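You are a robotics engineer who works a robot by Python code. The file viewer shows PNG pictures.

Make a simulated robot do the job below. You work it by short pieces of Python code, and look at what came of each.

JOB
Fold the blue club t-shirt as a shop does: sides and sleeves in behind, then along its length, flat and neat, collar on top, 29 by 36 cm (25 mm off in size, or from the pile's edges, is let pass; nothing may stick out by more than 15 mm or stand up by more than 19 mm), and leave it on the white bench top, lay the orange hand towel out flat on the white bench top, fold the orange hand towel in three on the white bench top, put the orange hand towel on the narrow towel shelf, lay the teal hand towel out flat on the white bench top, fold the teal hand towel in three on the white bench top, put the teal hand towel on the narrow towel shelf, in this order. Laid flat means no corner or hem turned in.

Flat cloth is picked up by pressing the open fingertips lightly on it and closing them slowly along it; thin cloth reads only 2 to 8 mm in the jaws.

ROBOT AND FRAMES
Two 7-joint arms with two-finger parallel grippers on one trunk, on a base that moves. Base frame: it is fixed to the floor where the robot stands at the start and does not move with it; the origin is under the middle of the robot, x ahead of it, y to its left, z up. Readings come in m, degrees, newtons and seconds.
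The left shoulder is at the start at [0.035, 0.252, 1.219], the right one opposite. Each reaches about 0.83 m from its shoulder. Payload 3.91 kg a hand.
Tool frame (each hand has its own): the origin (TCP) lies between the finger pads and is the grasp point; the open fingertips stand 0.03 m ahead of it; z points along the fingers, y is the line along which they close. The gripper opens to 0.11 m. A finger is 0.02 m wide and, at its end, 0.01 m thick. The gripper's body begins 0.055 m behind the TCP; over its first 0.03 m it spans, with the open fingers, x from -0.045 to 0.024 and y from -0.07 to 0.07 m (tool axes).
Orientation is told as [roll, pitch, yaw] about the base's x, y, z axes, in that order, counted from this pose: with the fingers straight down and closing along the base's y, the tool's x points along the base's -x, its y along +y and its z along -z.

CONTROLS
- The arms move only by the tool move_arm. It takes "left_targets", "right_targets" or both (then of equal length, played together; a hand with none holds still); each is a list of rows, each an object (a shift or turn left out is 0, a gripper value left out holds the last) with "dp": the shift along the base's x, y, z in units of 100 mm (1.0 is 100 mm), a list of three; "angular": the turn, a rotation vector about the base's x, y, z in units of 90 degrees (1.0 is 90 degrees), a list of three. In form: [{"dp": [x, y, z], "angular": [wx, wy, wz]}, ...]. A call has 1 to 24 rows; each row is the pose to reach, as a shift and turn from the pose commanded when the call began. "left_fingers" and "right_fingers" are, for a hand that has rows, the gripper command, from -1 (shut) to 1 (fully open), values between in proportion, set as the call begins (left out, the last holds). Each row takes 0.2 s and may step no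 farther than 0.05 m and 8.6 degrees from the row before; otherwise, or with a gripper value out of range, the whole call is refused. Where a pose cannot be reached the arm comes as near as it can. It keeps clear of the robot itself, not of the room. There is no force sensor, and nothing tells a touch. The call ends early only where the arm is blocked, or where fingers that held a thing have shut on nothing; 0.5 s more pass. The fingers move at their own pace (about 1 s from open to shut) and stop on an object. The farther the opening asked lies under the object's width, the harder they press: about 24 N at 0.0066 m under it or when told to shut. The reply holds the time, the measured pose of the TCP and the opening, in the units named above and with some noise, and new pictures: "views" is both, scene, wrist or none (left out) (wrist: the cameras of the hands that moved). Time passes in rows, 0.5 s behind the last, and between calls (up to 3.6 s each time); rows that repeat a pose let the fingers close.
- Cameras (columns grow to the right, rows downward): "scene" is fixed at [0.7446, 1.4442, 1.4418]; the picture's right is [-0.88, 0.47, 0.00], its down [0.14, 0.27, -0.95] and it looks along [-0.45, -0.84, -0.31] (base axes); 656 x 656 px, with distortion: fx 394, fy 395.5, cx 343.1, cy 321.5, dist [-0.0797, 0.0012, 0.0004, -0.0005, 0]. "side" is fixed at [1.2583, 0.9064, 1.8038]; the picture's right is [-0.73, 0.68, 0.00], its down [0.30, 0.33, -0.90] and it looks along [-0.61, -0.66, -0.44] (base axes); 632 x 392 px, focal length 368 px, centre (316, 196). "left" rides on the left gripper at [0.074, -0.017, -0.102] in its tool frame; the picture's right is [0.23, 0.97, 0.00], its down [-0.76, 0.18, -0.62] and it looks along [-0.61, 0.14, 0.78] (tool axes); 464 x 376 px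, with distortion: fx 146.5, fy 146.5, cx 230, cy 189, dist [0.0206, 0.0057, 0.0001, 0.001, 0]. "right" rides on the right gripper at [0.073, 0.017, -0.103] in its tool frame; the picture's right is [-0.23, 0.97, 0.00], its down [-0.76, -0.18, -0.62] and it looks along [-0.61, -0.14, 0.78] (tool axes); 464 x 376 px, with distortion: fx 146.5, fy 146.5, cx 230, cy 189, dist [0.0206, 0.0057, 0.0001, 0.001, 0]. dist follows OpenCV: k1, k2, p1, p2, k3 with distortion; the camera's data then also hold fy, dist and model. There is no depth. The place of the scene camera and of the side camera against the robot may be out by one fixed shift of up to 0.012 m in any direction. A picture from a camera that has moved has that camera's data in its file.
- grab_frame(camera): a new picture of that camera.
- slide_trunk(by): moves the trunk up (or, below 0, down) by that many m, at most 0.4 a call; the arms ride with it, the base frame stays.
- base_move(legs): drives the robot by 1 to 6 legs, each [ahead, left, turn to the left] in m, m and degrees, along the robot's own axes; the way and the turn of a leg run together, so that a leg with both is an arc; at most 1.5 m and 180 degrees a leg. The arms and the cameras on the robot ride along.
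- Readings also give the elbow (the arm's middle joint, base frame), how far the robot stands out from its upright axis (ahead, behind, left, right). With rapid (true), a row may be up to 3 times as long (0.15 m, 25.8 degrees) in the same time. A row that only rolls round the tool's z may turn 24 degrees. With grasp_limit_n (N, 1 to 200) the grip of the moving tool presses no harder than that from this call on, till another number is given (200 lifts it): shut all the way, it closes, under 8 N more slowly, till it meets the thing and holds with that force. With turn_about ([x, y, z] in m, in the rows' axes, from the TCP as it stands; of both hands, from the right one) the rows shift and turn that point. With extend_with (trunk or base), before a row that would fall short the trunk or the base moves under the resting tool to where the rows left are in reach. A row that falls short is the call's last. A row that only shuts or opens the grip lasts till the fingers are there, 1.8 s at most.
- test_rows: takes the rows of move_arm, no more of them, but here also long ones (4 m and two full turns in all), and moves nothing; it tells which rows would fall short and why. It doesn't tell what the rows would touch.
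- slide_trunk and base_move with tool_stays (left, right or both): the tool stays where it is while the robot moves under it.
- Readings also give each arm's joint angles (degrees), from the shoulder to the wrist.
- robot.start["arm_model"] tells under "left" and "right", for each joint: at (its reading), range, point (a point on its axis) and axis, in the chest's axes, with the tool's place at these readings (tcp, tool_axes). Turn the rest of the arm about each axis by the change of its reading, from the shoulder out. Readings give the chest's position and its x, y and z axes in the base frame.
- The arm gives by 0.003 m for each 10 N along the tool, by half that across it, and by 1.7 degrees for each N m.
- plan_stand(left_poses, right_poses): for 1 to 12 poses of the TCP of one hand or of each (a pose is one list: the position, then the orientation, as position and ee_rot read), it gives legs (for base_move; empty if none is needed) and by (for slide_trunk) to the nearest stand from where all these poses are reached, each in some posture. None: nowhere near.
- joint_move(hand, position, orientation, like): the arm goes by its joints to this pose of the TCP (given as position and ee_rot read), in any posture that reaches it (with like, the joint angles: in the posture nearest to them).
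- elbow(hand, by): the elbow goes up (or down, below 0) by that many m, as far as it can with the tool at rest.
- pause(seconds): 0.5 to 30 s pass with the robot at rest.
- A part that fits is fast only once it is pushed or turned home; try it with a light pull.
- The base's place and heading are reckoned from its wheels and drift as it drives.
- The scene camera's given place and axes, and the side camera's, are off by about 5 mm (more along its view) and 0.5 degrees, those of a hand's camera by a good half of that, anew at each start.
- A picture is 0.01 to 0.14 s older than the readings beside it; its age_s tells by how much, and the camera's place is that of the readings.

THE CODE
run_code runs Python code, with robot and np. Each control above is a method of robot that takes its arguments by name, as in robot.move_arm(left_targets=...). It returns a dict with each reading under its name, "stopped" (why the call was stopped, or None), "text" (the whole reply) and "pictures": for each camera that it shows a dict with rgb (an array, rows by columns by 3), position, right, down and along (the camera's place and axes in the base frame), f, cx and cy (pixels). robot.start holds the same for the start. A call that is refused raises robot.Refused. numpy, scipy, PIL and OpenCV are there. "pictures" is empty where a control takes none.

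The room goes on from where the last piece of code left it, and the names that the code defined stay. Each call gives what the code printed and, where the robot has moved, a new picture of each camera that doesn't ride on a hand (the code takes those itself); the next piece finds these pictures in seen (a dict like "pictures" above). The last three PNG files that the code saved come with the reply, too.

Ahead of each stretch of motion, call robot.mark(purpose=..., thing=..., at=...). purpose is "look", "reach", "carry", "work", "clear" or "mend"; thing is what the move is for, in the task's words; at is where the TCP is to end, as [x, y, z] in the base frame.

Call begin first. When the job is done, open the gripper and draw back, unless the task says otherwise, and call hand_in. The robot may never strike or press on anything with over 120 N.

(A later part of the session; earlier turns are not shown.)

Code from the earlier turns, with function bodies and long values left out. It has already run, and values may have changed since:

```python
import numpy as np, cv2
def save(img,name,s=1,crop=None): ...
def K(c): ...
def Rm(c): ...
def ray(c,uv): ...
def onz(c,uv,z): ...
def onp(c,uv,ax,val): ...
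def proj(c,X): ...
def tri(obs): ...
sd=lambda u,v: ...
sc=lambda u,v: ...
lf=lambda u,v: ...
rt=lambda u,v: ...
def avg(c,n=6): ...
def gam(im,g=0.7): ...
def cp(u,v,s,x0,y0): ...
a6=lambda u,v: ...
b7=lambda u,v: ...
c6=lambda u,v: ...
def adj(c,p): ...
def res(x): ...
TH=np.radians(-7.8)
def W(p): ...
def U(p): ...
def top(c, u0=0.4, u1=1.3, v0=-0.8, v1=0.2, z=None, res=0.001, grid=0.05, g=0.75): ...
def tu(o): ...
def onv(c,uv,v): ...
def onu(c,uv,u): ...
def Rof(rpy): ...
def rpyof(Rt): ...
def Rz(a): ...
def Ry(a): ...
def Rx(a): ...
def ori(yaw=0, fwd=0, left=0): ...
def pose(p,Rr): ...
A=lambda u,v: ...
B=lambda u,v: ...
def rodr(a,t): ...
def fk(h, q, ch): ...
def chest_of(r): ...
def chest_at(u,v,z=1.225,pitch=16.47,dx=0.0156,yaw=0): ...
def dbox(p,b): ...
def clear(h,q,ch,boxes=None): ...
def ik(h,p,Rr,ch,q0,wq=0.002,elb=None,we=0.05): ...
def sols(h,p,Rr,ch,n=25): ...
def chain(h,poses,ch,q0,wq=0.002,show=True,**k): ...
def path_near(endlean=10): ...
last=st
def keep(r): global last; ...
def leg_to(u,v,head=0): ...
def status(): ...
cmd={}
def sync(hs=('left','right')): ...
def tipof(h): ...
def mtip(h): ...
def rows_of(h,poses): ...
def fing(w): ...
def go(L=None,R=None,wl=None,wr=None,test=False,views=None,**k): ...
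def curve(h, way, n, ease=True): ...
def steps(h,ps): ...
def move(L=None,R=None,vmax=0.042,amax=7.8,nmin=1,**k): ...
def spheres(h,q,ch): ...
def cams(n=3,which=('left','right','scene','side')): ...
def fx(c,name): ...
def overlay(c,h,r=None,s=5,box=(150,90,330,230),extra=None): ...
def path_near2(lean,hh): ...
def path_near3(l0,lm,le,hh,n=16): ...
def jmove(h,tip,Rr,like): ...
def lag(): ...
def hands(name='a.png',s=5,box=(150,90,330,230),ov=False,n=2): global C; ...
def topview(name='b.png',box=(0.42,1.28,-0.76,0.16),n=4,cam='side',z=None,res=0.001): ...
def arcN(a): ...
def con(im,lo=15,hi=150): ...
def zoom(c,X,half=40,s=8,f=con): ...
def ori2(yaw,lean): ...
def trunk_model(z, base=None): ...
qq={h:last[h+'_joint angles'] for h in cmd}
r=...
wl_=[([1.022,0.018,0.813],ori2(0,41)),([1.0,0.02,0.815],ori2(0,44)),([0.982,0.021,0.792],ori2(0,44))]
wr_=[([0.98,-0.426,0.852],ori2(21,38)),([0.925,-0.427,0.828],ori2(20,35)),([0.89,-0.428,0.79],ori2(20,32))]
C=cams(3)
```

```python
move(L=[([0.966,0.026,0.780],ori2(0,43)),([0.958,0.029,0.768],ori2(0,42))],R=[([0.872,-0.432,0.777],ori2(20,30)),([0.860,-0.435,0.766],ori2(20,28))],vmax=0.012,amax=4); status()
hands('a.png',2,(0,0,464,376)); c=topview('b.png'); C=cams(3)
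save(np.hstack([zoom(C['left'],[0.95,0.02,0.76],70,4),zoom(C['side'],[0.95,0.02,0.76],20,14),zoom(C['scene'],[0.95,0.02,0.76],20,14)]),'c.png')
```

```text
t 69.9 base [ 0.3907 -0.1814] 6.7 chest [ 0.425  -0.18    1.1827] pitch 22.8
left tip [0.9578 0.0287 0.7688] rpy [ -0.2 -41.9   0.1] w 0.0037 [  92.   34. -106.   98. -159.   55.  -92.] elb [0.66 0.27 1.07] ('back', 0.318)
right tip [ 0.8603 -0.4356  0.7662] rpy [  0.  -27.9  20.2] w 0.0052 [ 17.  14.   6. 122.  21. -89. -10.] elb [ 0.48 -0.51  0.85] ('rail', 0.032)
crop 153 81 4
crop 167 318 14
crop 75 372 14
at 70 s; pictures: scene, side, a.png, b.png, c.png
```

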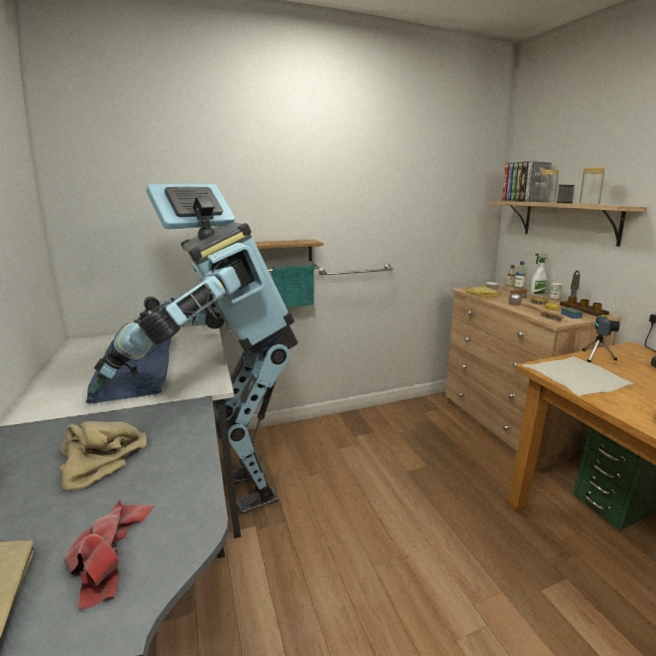

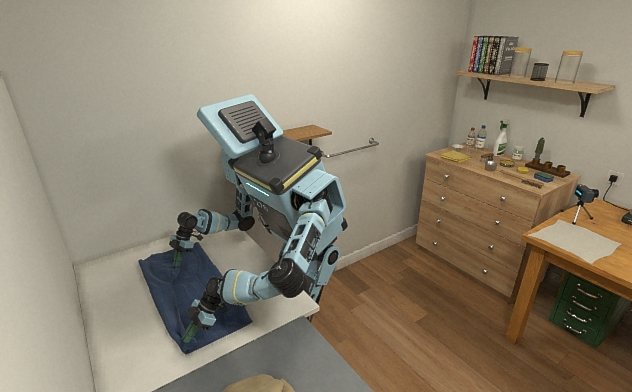

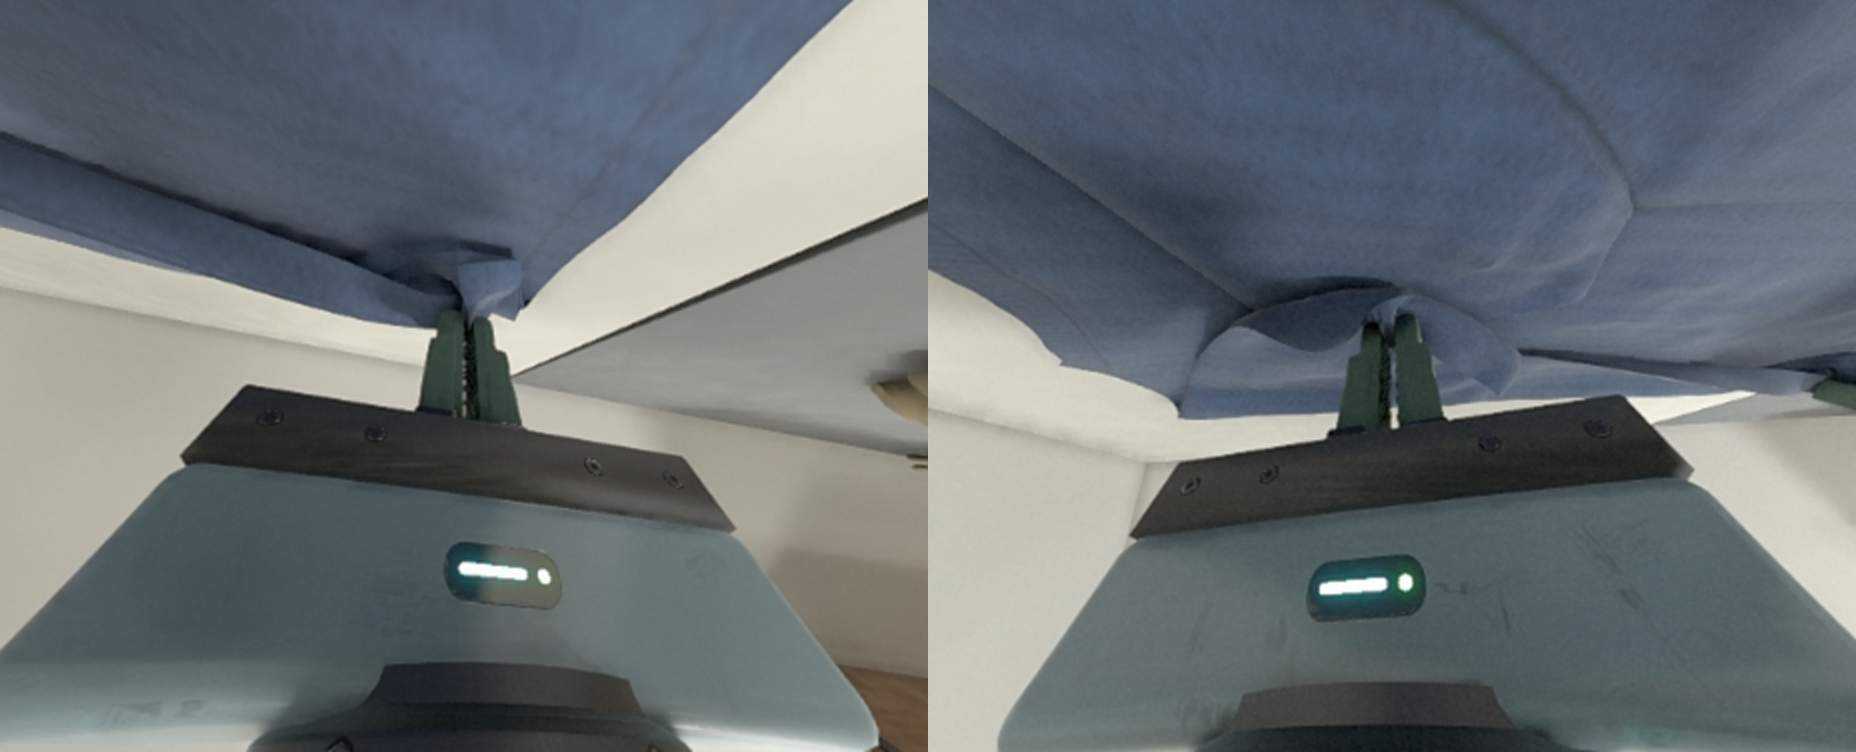

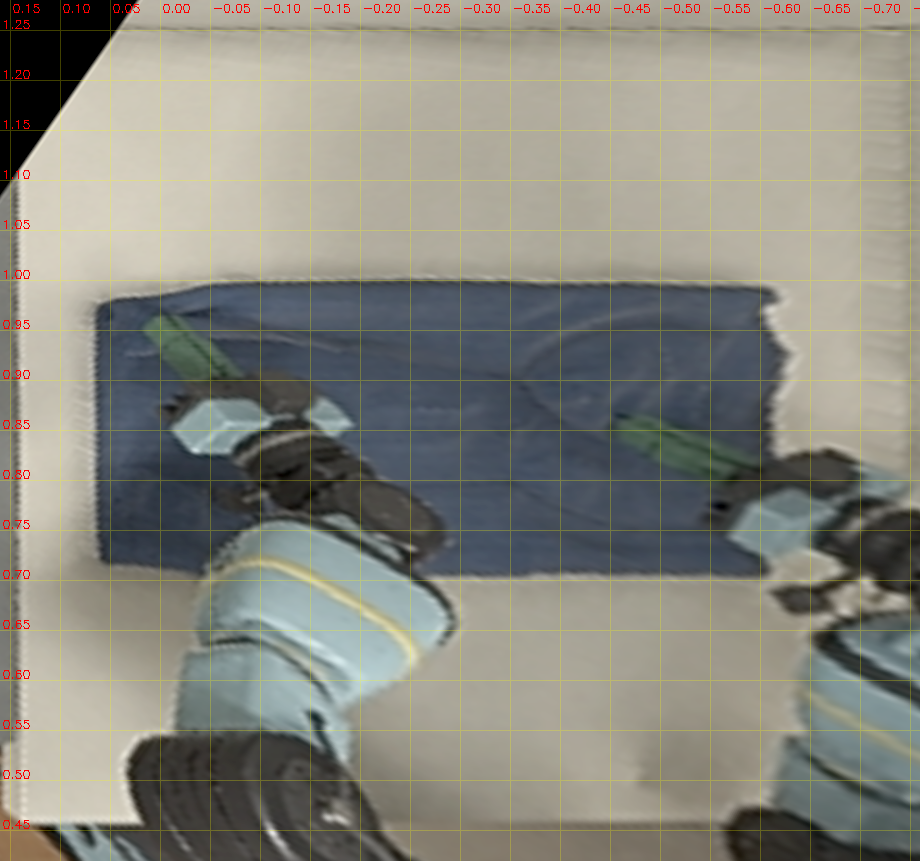

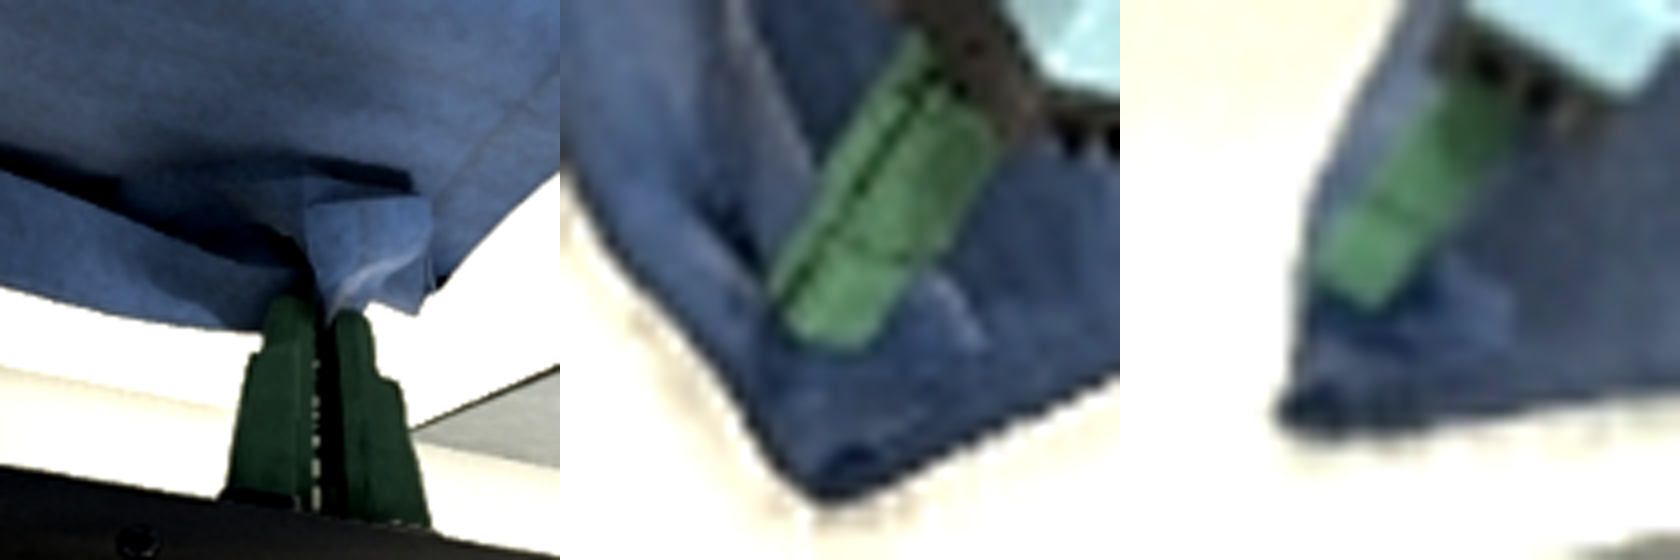

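```python
robot.mark(purpose='clear',thing='blue club t-shirt, far side',at=list(W([0.96,0.03,0.85])))
Ls=[([0.958,0.029,0.769],ori2(0,42)),([0.957,0.029,0.774],ori2(0,40)),([0.955,0.029,0.788],ori2(0,35)),([0.956,0.029,0.803],ori2(0,28)),([0.962,0.028,0.814],ori2(0,21)),([0.97,0.027,0.818],ori2(0,14))]
Rs=[([0.860,-0.435,0.767],ori2(20,28)),([0.858,-0.435,0.772],ori2(20,27)),([0.854,-0.436,0.786],ori2(19,25)),([0.853,-0.438,0.80],ori2(17,22)),([0.857,-0.441,0.81],ori2(15,19)),([0.862,-0.444,0.814],ori2(13,16))]
chain('right',Rs[-1:],chest_of(last),last['right_joint angles'])
go(Ls,Rs,wl=0.045,wr=0.045); status()
hands('a.png',2,(0,0,464,376)); c=topview('b.png'); C=cams(4)
save(np.vstack([np.hstack([zoom(C['left'],[0.95,0.02,0.76],70,4),zoom(C['side'],[0.95,0.02,0.76],20,14),zoom(C['scene'],[0.95,0.02,0.76],20,14)]),np.hstack([zoom(C['right'],[0.84,-0.44,0.76],70,4),zoom(C['side'],[0.84,-0.44,0.76],20,14),zoom(C['scene'],[0.84,-0.44,0.76],20,14)])]),'c.png')
```

```text
r [ 0.862 -0.444  0.814] [  29.   14.    4.  122.   18. -112.   -1.] 0.0 0.0 [ 0.55 -0.5   0.86] ('shelf', 0.036)
t 72.1 base [ 0.3906 -0.1814] 6.7 chest [ 0.4246 -0.1799  1.1827] pitch 22.8
left tip [0.97   0.0268 0.8195] rpy [  0.1 -13.9  -0.1] w 0.0448 [ 105.   26. -102.   81. -107.   64. -126.] elb [0.7  0.23 1.12] ('back', 0.259)
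right tip [ 0.8615 -0.4445  0.814 ] rpy [ -0.2 -16.   13.1] w 0.0451 [  29.   15.    4.  122.   18. -112.    0.] elb [ 0.55 -0.51  0.86] ('shelf', 0.036)
crop 159 46 4
crop 167 318 14
crop 75 372 14
crop 163 47 4
crop 159 243 14
crop 120 325 14
at 72 s; pictures: scene, side, a.png, b.png, c.png
```

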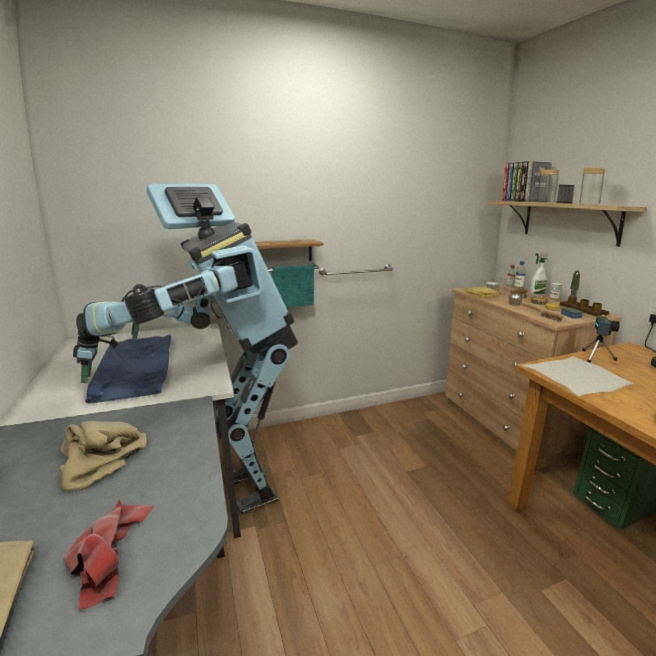

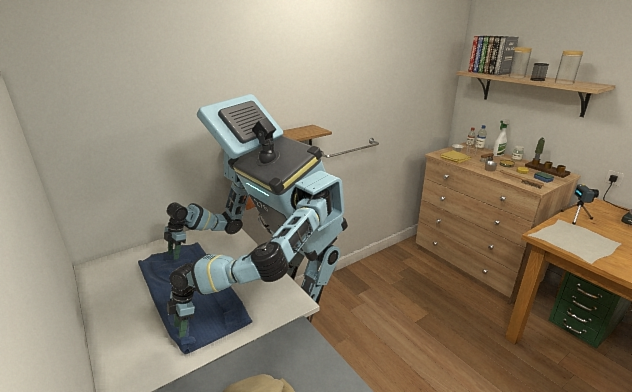

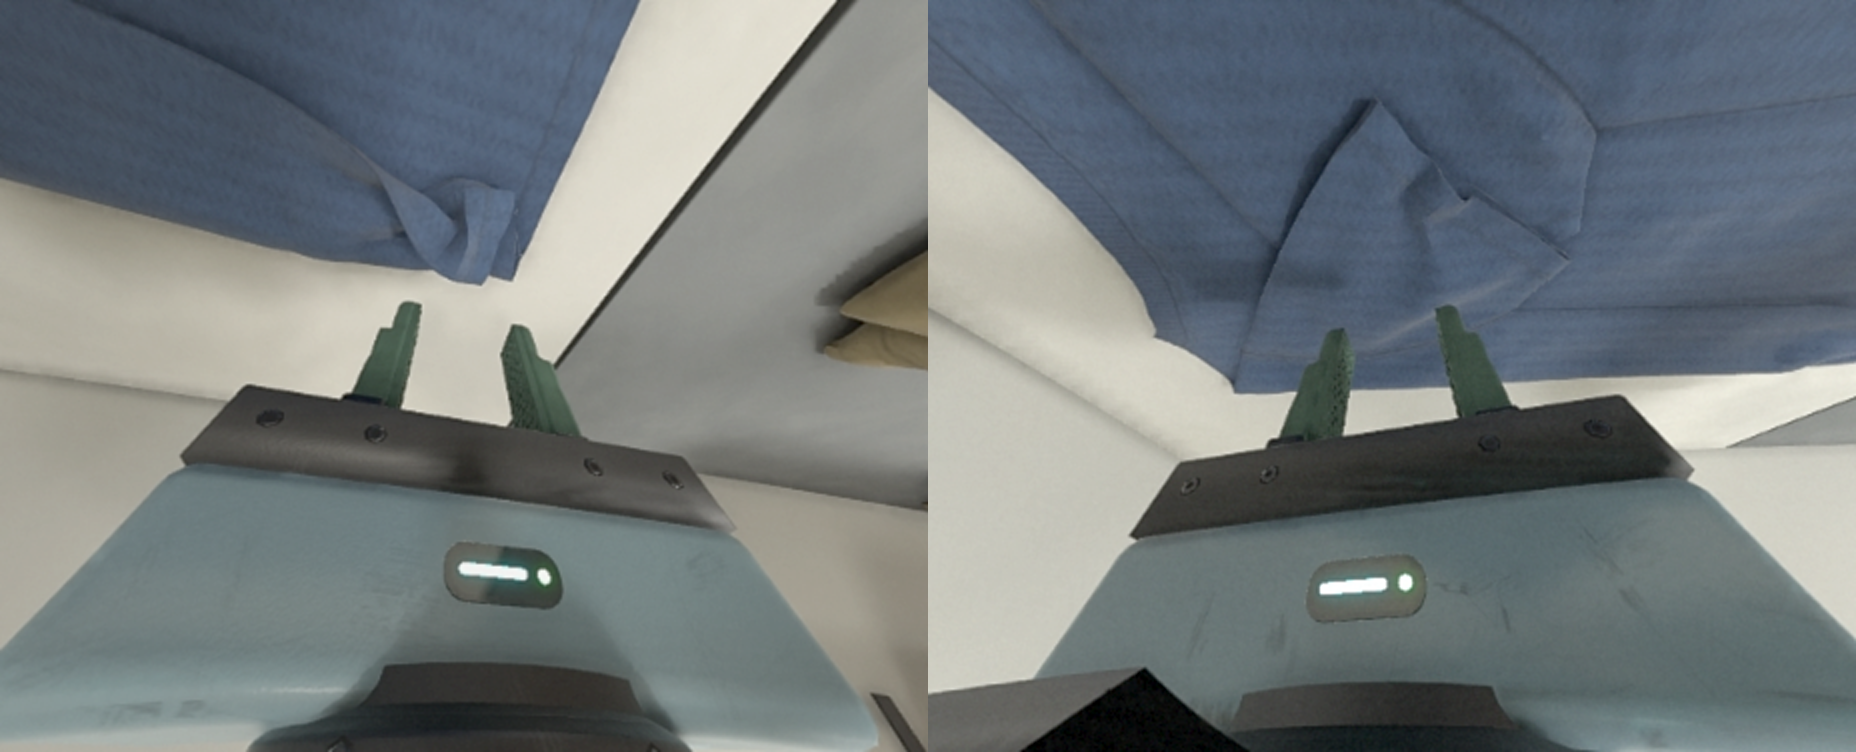

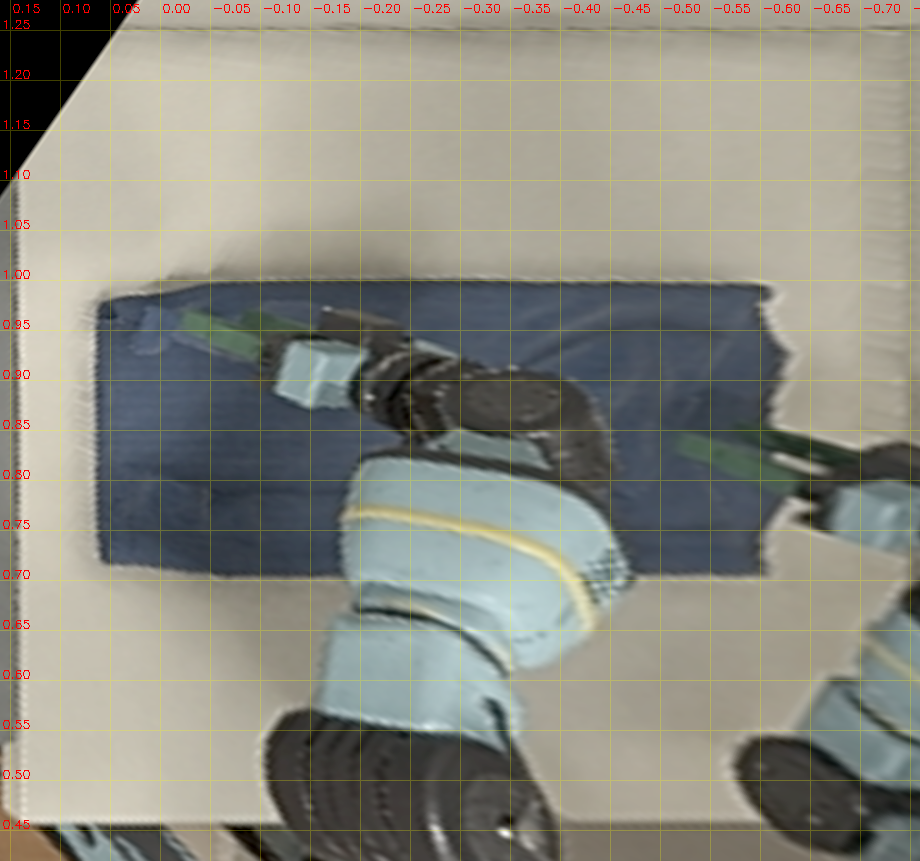

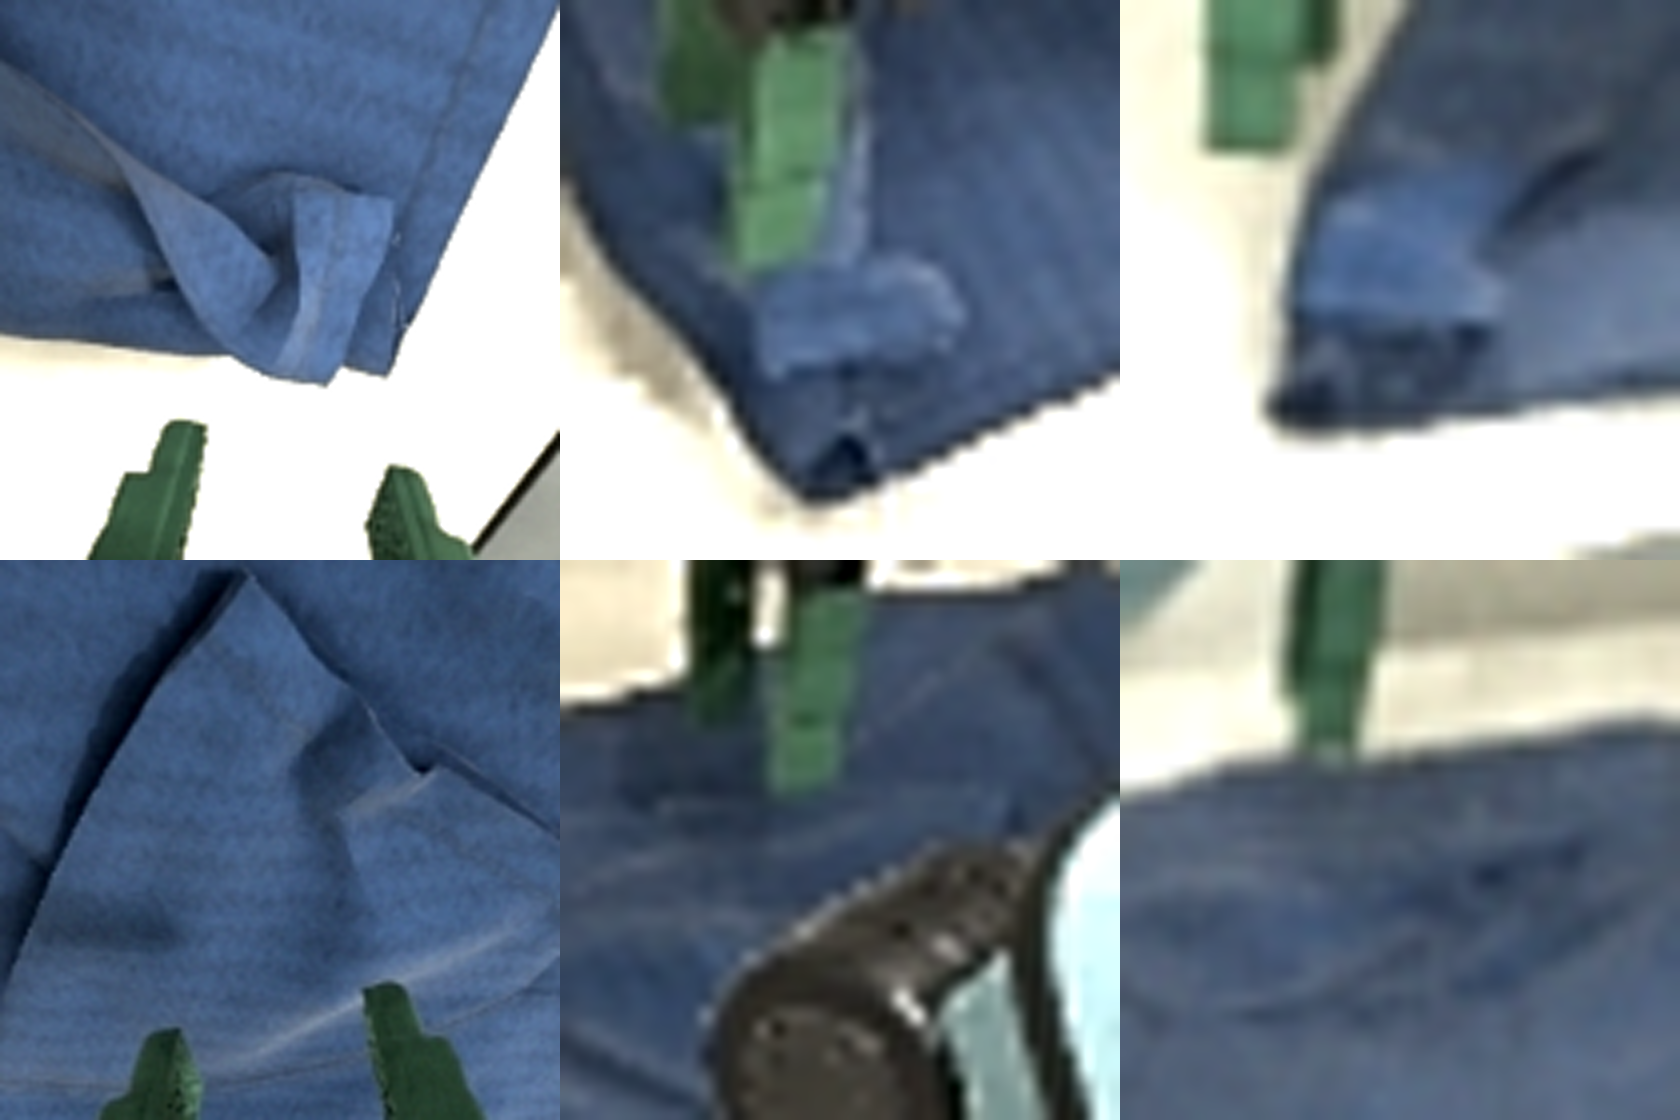

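```python
print(tu([(C['left'],cp(330,384,4,159,46)),(C['side'],cp(765-560,372,14,167,318)),(C['scene'],cp(1305-1120,320,14,75,372))]))
robot.mark(purpose='work',thing='blue club t-shirt, stroke far hem corner flat',at=list(W([0.87,0.025,0.78])))
a=move(L=[([0.99,0.025,0.795],ori2(0,9)),([0.994,0.025,0.757],ori2(0,7))],vmax=0.022,amax=6,plan=True)
Ls=a['left']+[([u,0.025+dv,z],ori2(0,l)) for u,dv,z,l in((0.98,0,0.756,4),(0.963,0,0.755,1),(0.946,0.001,0.753,-2),(0.929,0.002,0.751,-5),(0.912,0.003,0.749,-7),(0.895,0.004,0.748,-8),(0.878,0.005,0.748,-8),(0.866,0.005,0.757,-7),(0.862,0.003,0.778,-4),(0.864,0.0,0.80,0),(0.868,-0.005,0.82,4))]
print(steps('left',Ls)); r=go(Ls,test=True)
if 'every row' in r['text']:
    go(Ls,wl=0.026); status()
    hands('a.png',2,(0,0,464,376)); c=topview('b.png'); C=cams(4)
    save(np.hstack([zoom(C['left'],[0.93,0.02,0.75],70,4),zoom(C['side'],[0.93,0.02,0.75],20,14),zoom(C['scene'],[0.93,0.02,0.75],20,14)]),'c.png')
```

```text
(array([0.9755, 0.0394, 0.7656]), [0.0017, 0.0033, 0.0029])
(np.float64(0.02227620673139964), np.float64(4.0))
every row is in reach
t 75.7 base [ 0.3907 -0.1814] 6.7 chest [ 0.4252 -0.1798  1.1816] pitch 22.9
left tip [0.8679 0.02   0.8206] rpy [-0.2 -4.1  0. ] w 0.0259 [ 106.   33. -103.   99. -103.   72. -118.] elb [0.68 0.26 1.13] ('back', 0.338)
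right tip [ 0.8619 -0.4443  0.814 ] rpy [ -0.2 -16.   13.1] w 0.0451 [  29.   15.    4.  122.   18. -112.    0.] elb [ 0.55 -0.51  0.86] ('shelf', 0.036)
crop 151 101 4
crop 173 318 14
crop 82 373 14
at 76 s; pictures: scene, side, a.png, b.png, c.png
```

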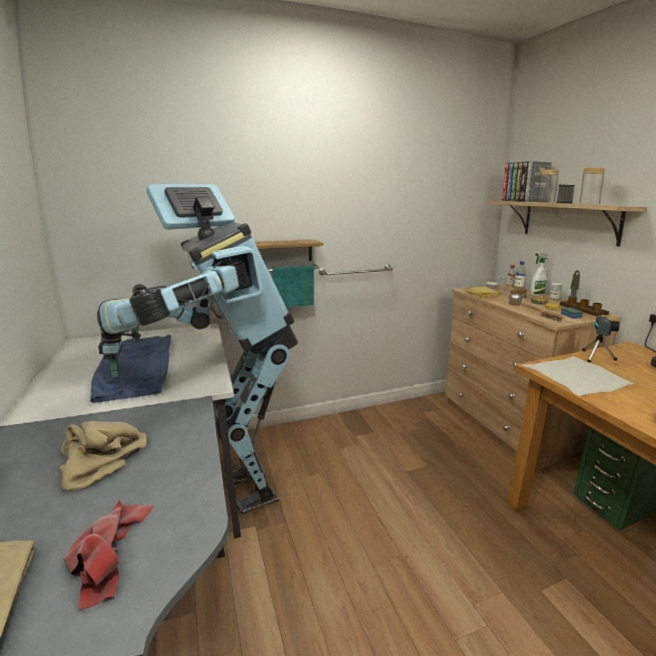

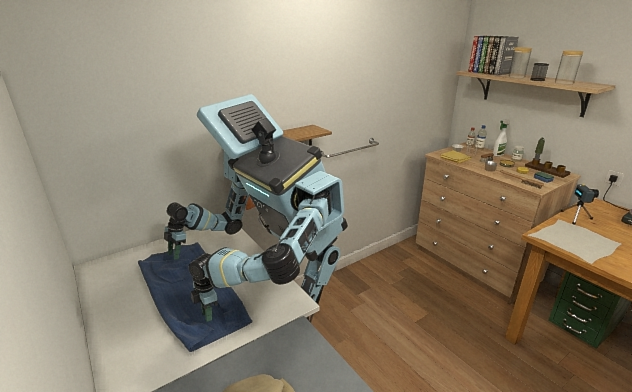

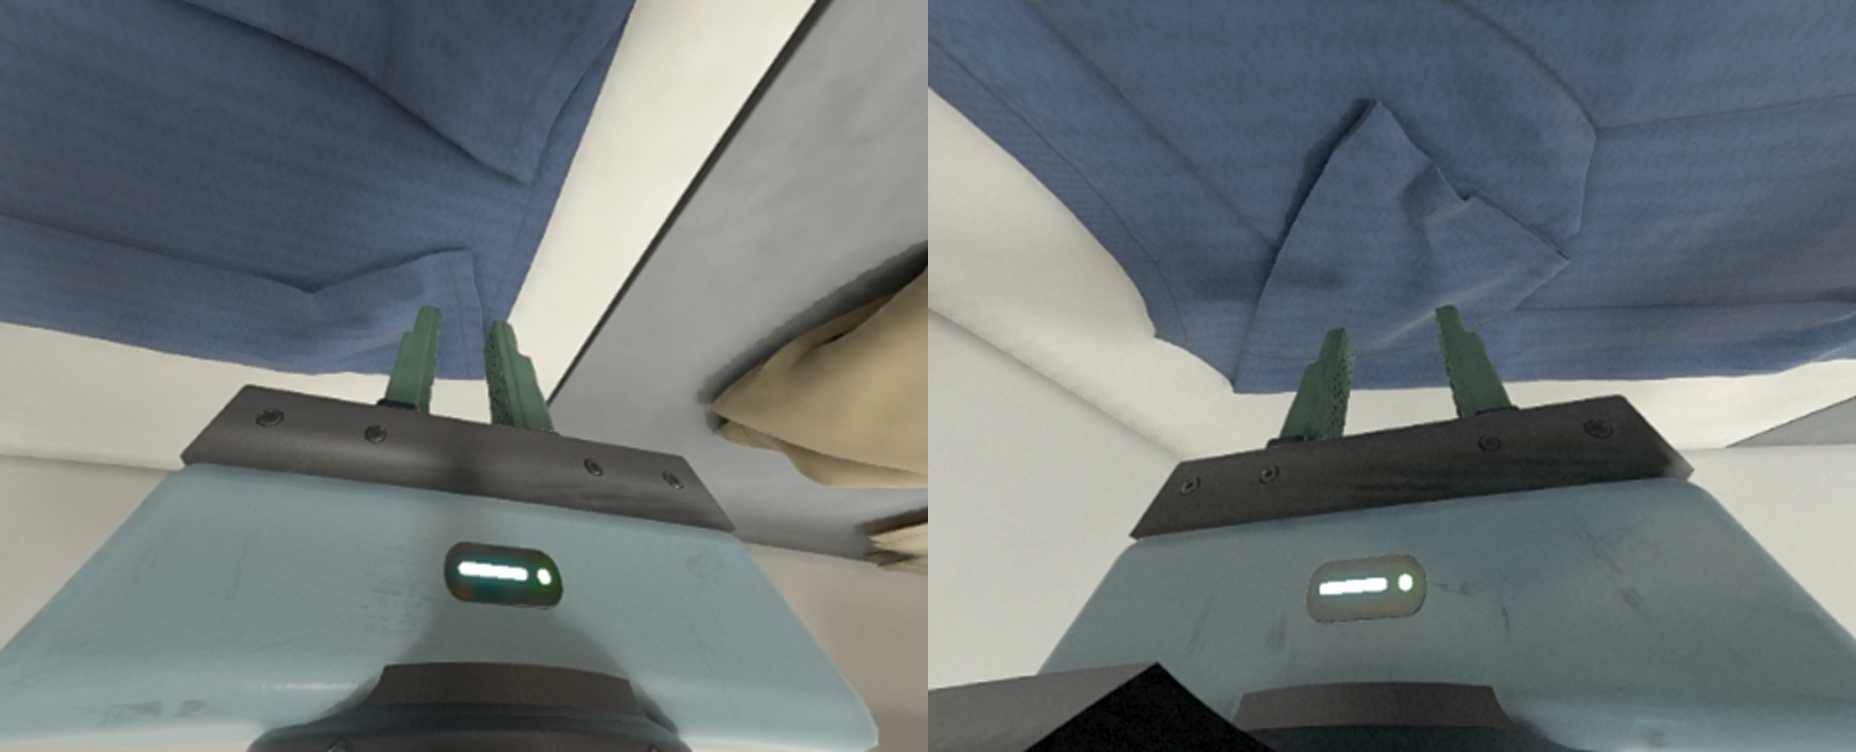

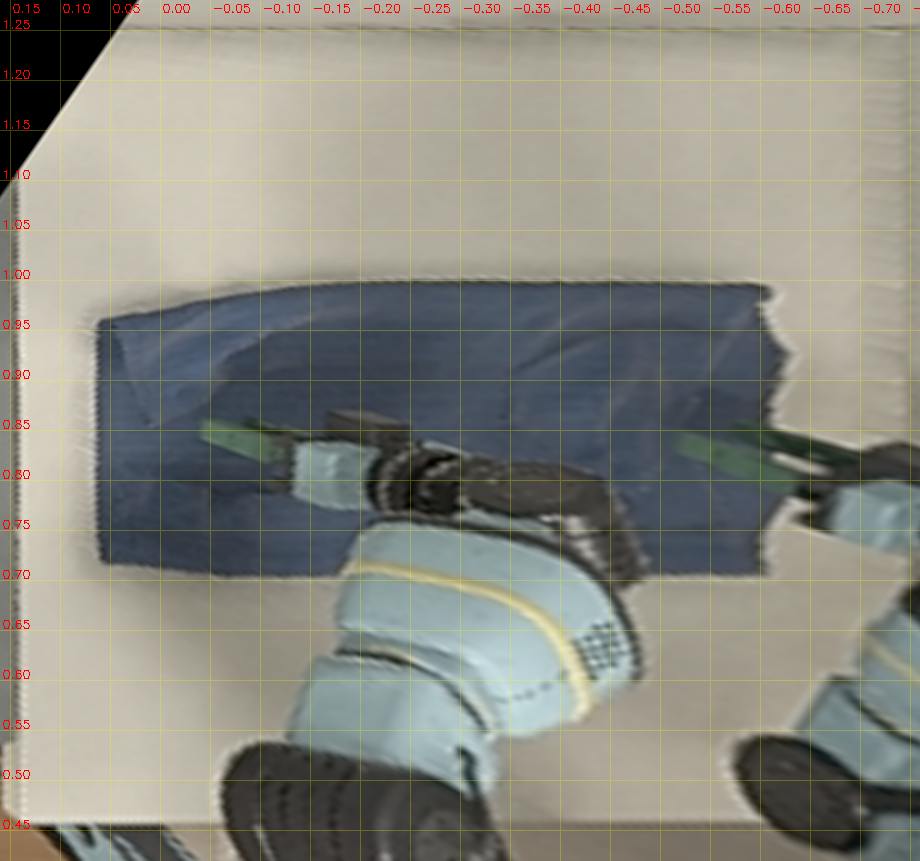

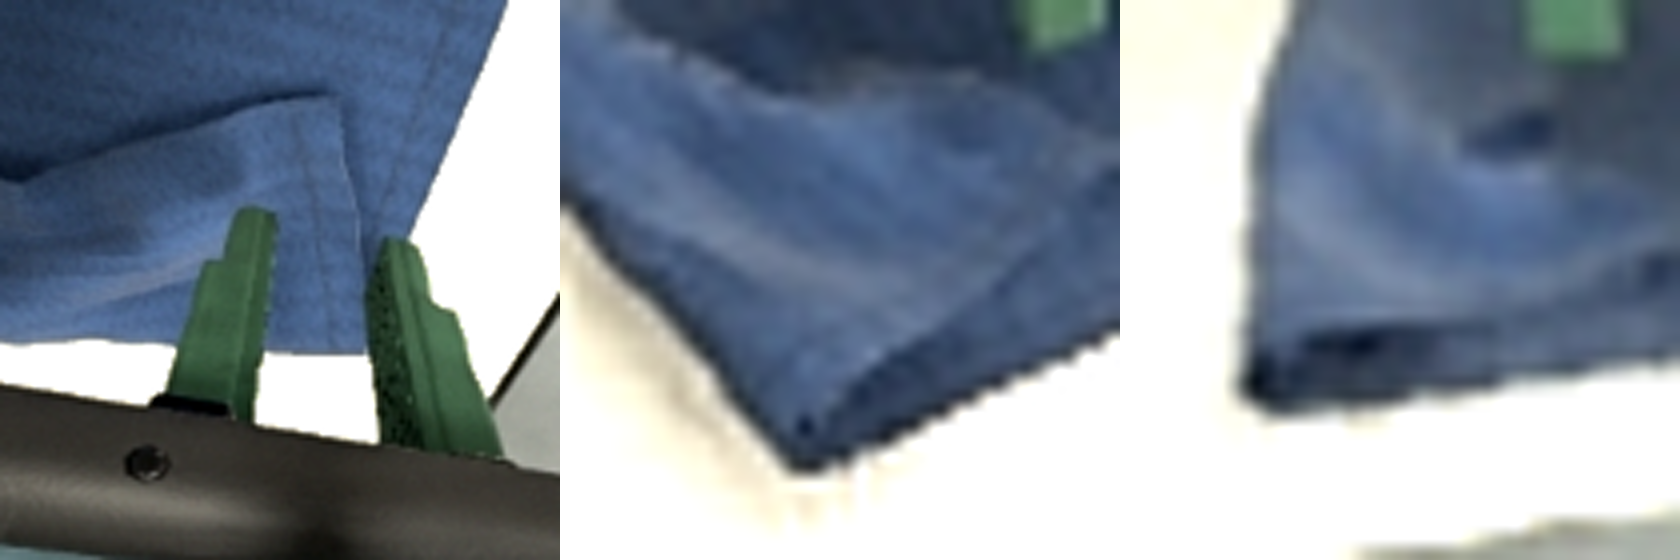

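```python
save(np.hstack([con(top(C['left'],0.70,1.04,-0.2,0.1,z=0.748,res=0.0004,grid=0.02,g=1)),con(top(C['side'],0.70,1.04,-0.2,0.1,z=0.748,res=0.0004,grid=0.02,g=1))]),'a.png')
save(con(C['scene']['rgb']),'b.png',12,(80,325,180,410))
```

```text
at 76 s; pictures: a.png, b.png
```

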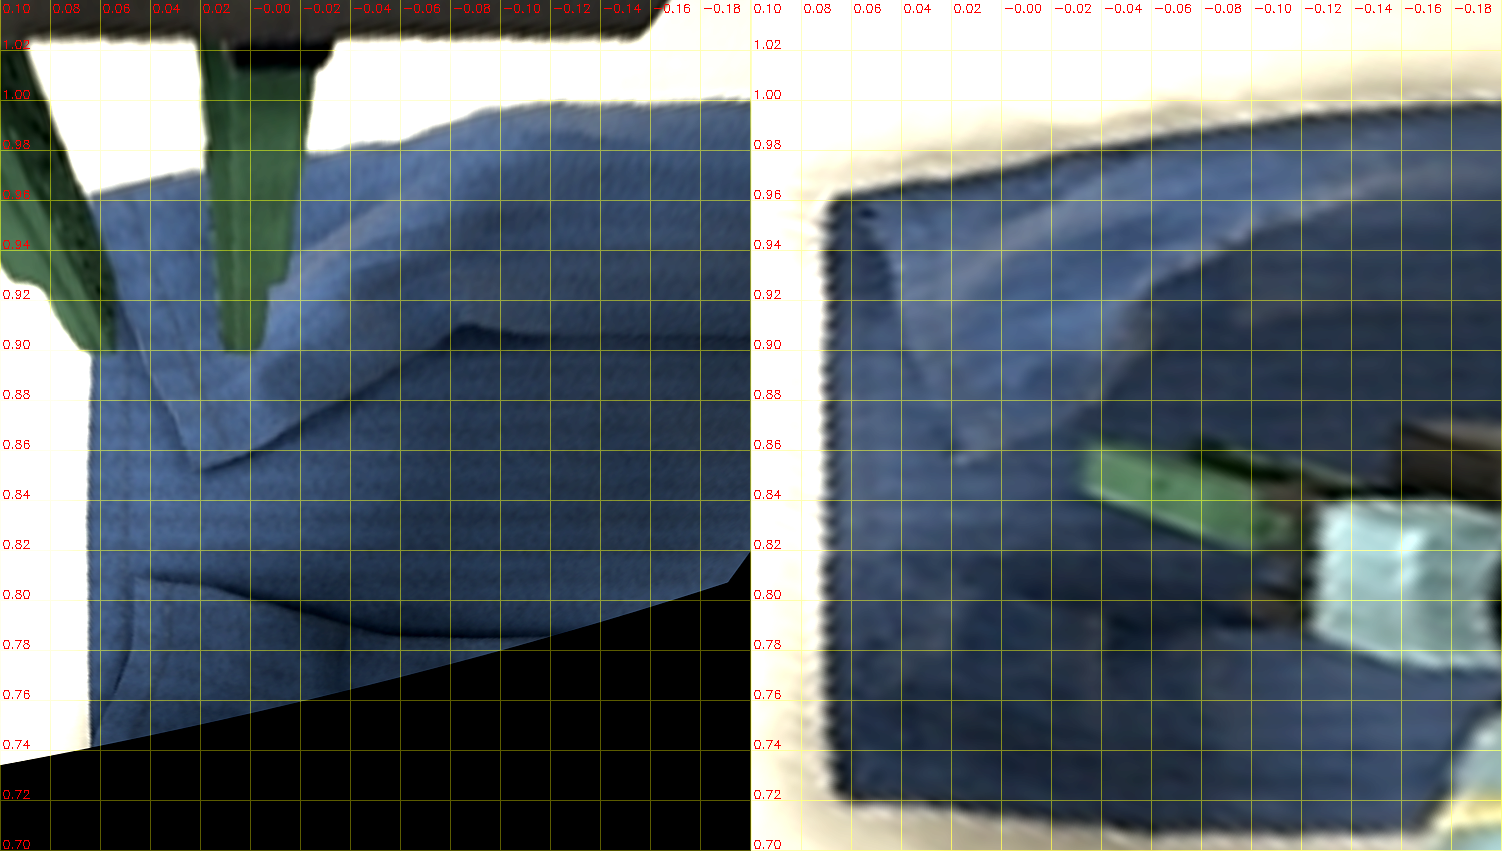

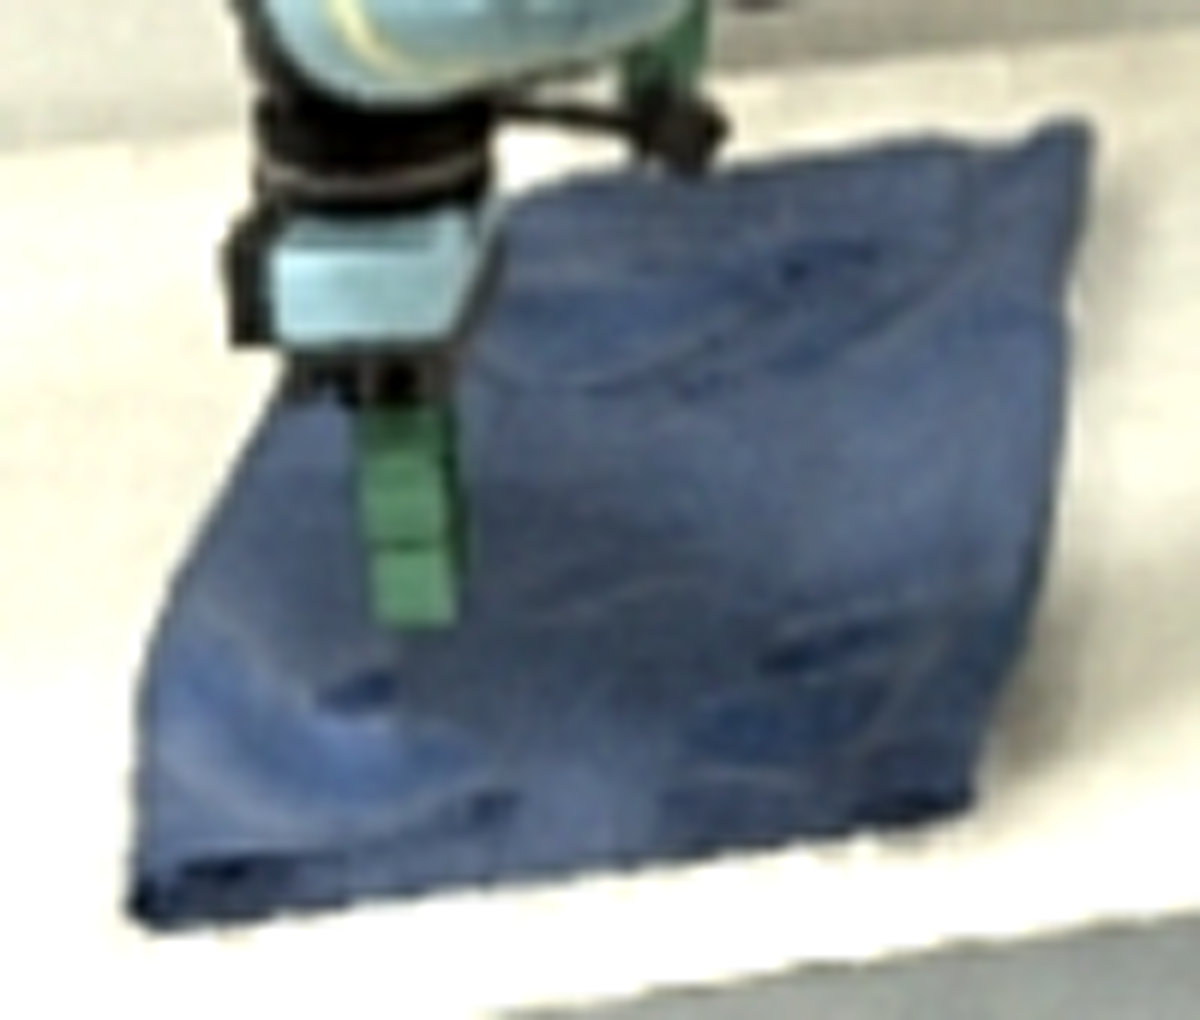

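```python
robot.mark(purpose='mend',thing='blue club t-shirt, hem end of the far fold',at=list(W([0.965,0.035,0.78])))
a=move(L=[([0.895,0.018,0.785],ori2(0,0)),([0.903,0.018,0.7465],ori2(0,0))],vmax=0.022,amax=6,plan=True)
Ls=a['left']+[([u,v,z],ori2(0,0)) for u,v,z in((0.911,0.020,0.7455),(0.921,0.023,0.7455),(0.931,0.026,0.7455),(0.941,0.029,0.7455),(0.951,0.031,0.7455),(0.958,0.033,0.7455))]
go(Ls,wl=0.012); lag()
hands('a.png',2,(0,0,464,376)); c=topview('b.png',(0.66,1.06,-0.3,0.12),res=0.0005)
```

```text
l cmd [0.958  0.033  0.7455] meas [0.9577 0.0332 0.7464] w 0.0118 | r cmd [ 0.862 -0.444  0.814] meas [ 0.862  -0.4444  0.814 ] w 0.0451
at 78 s; pictures: scene, side, a.png, b.png
```

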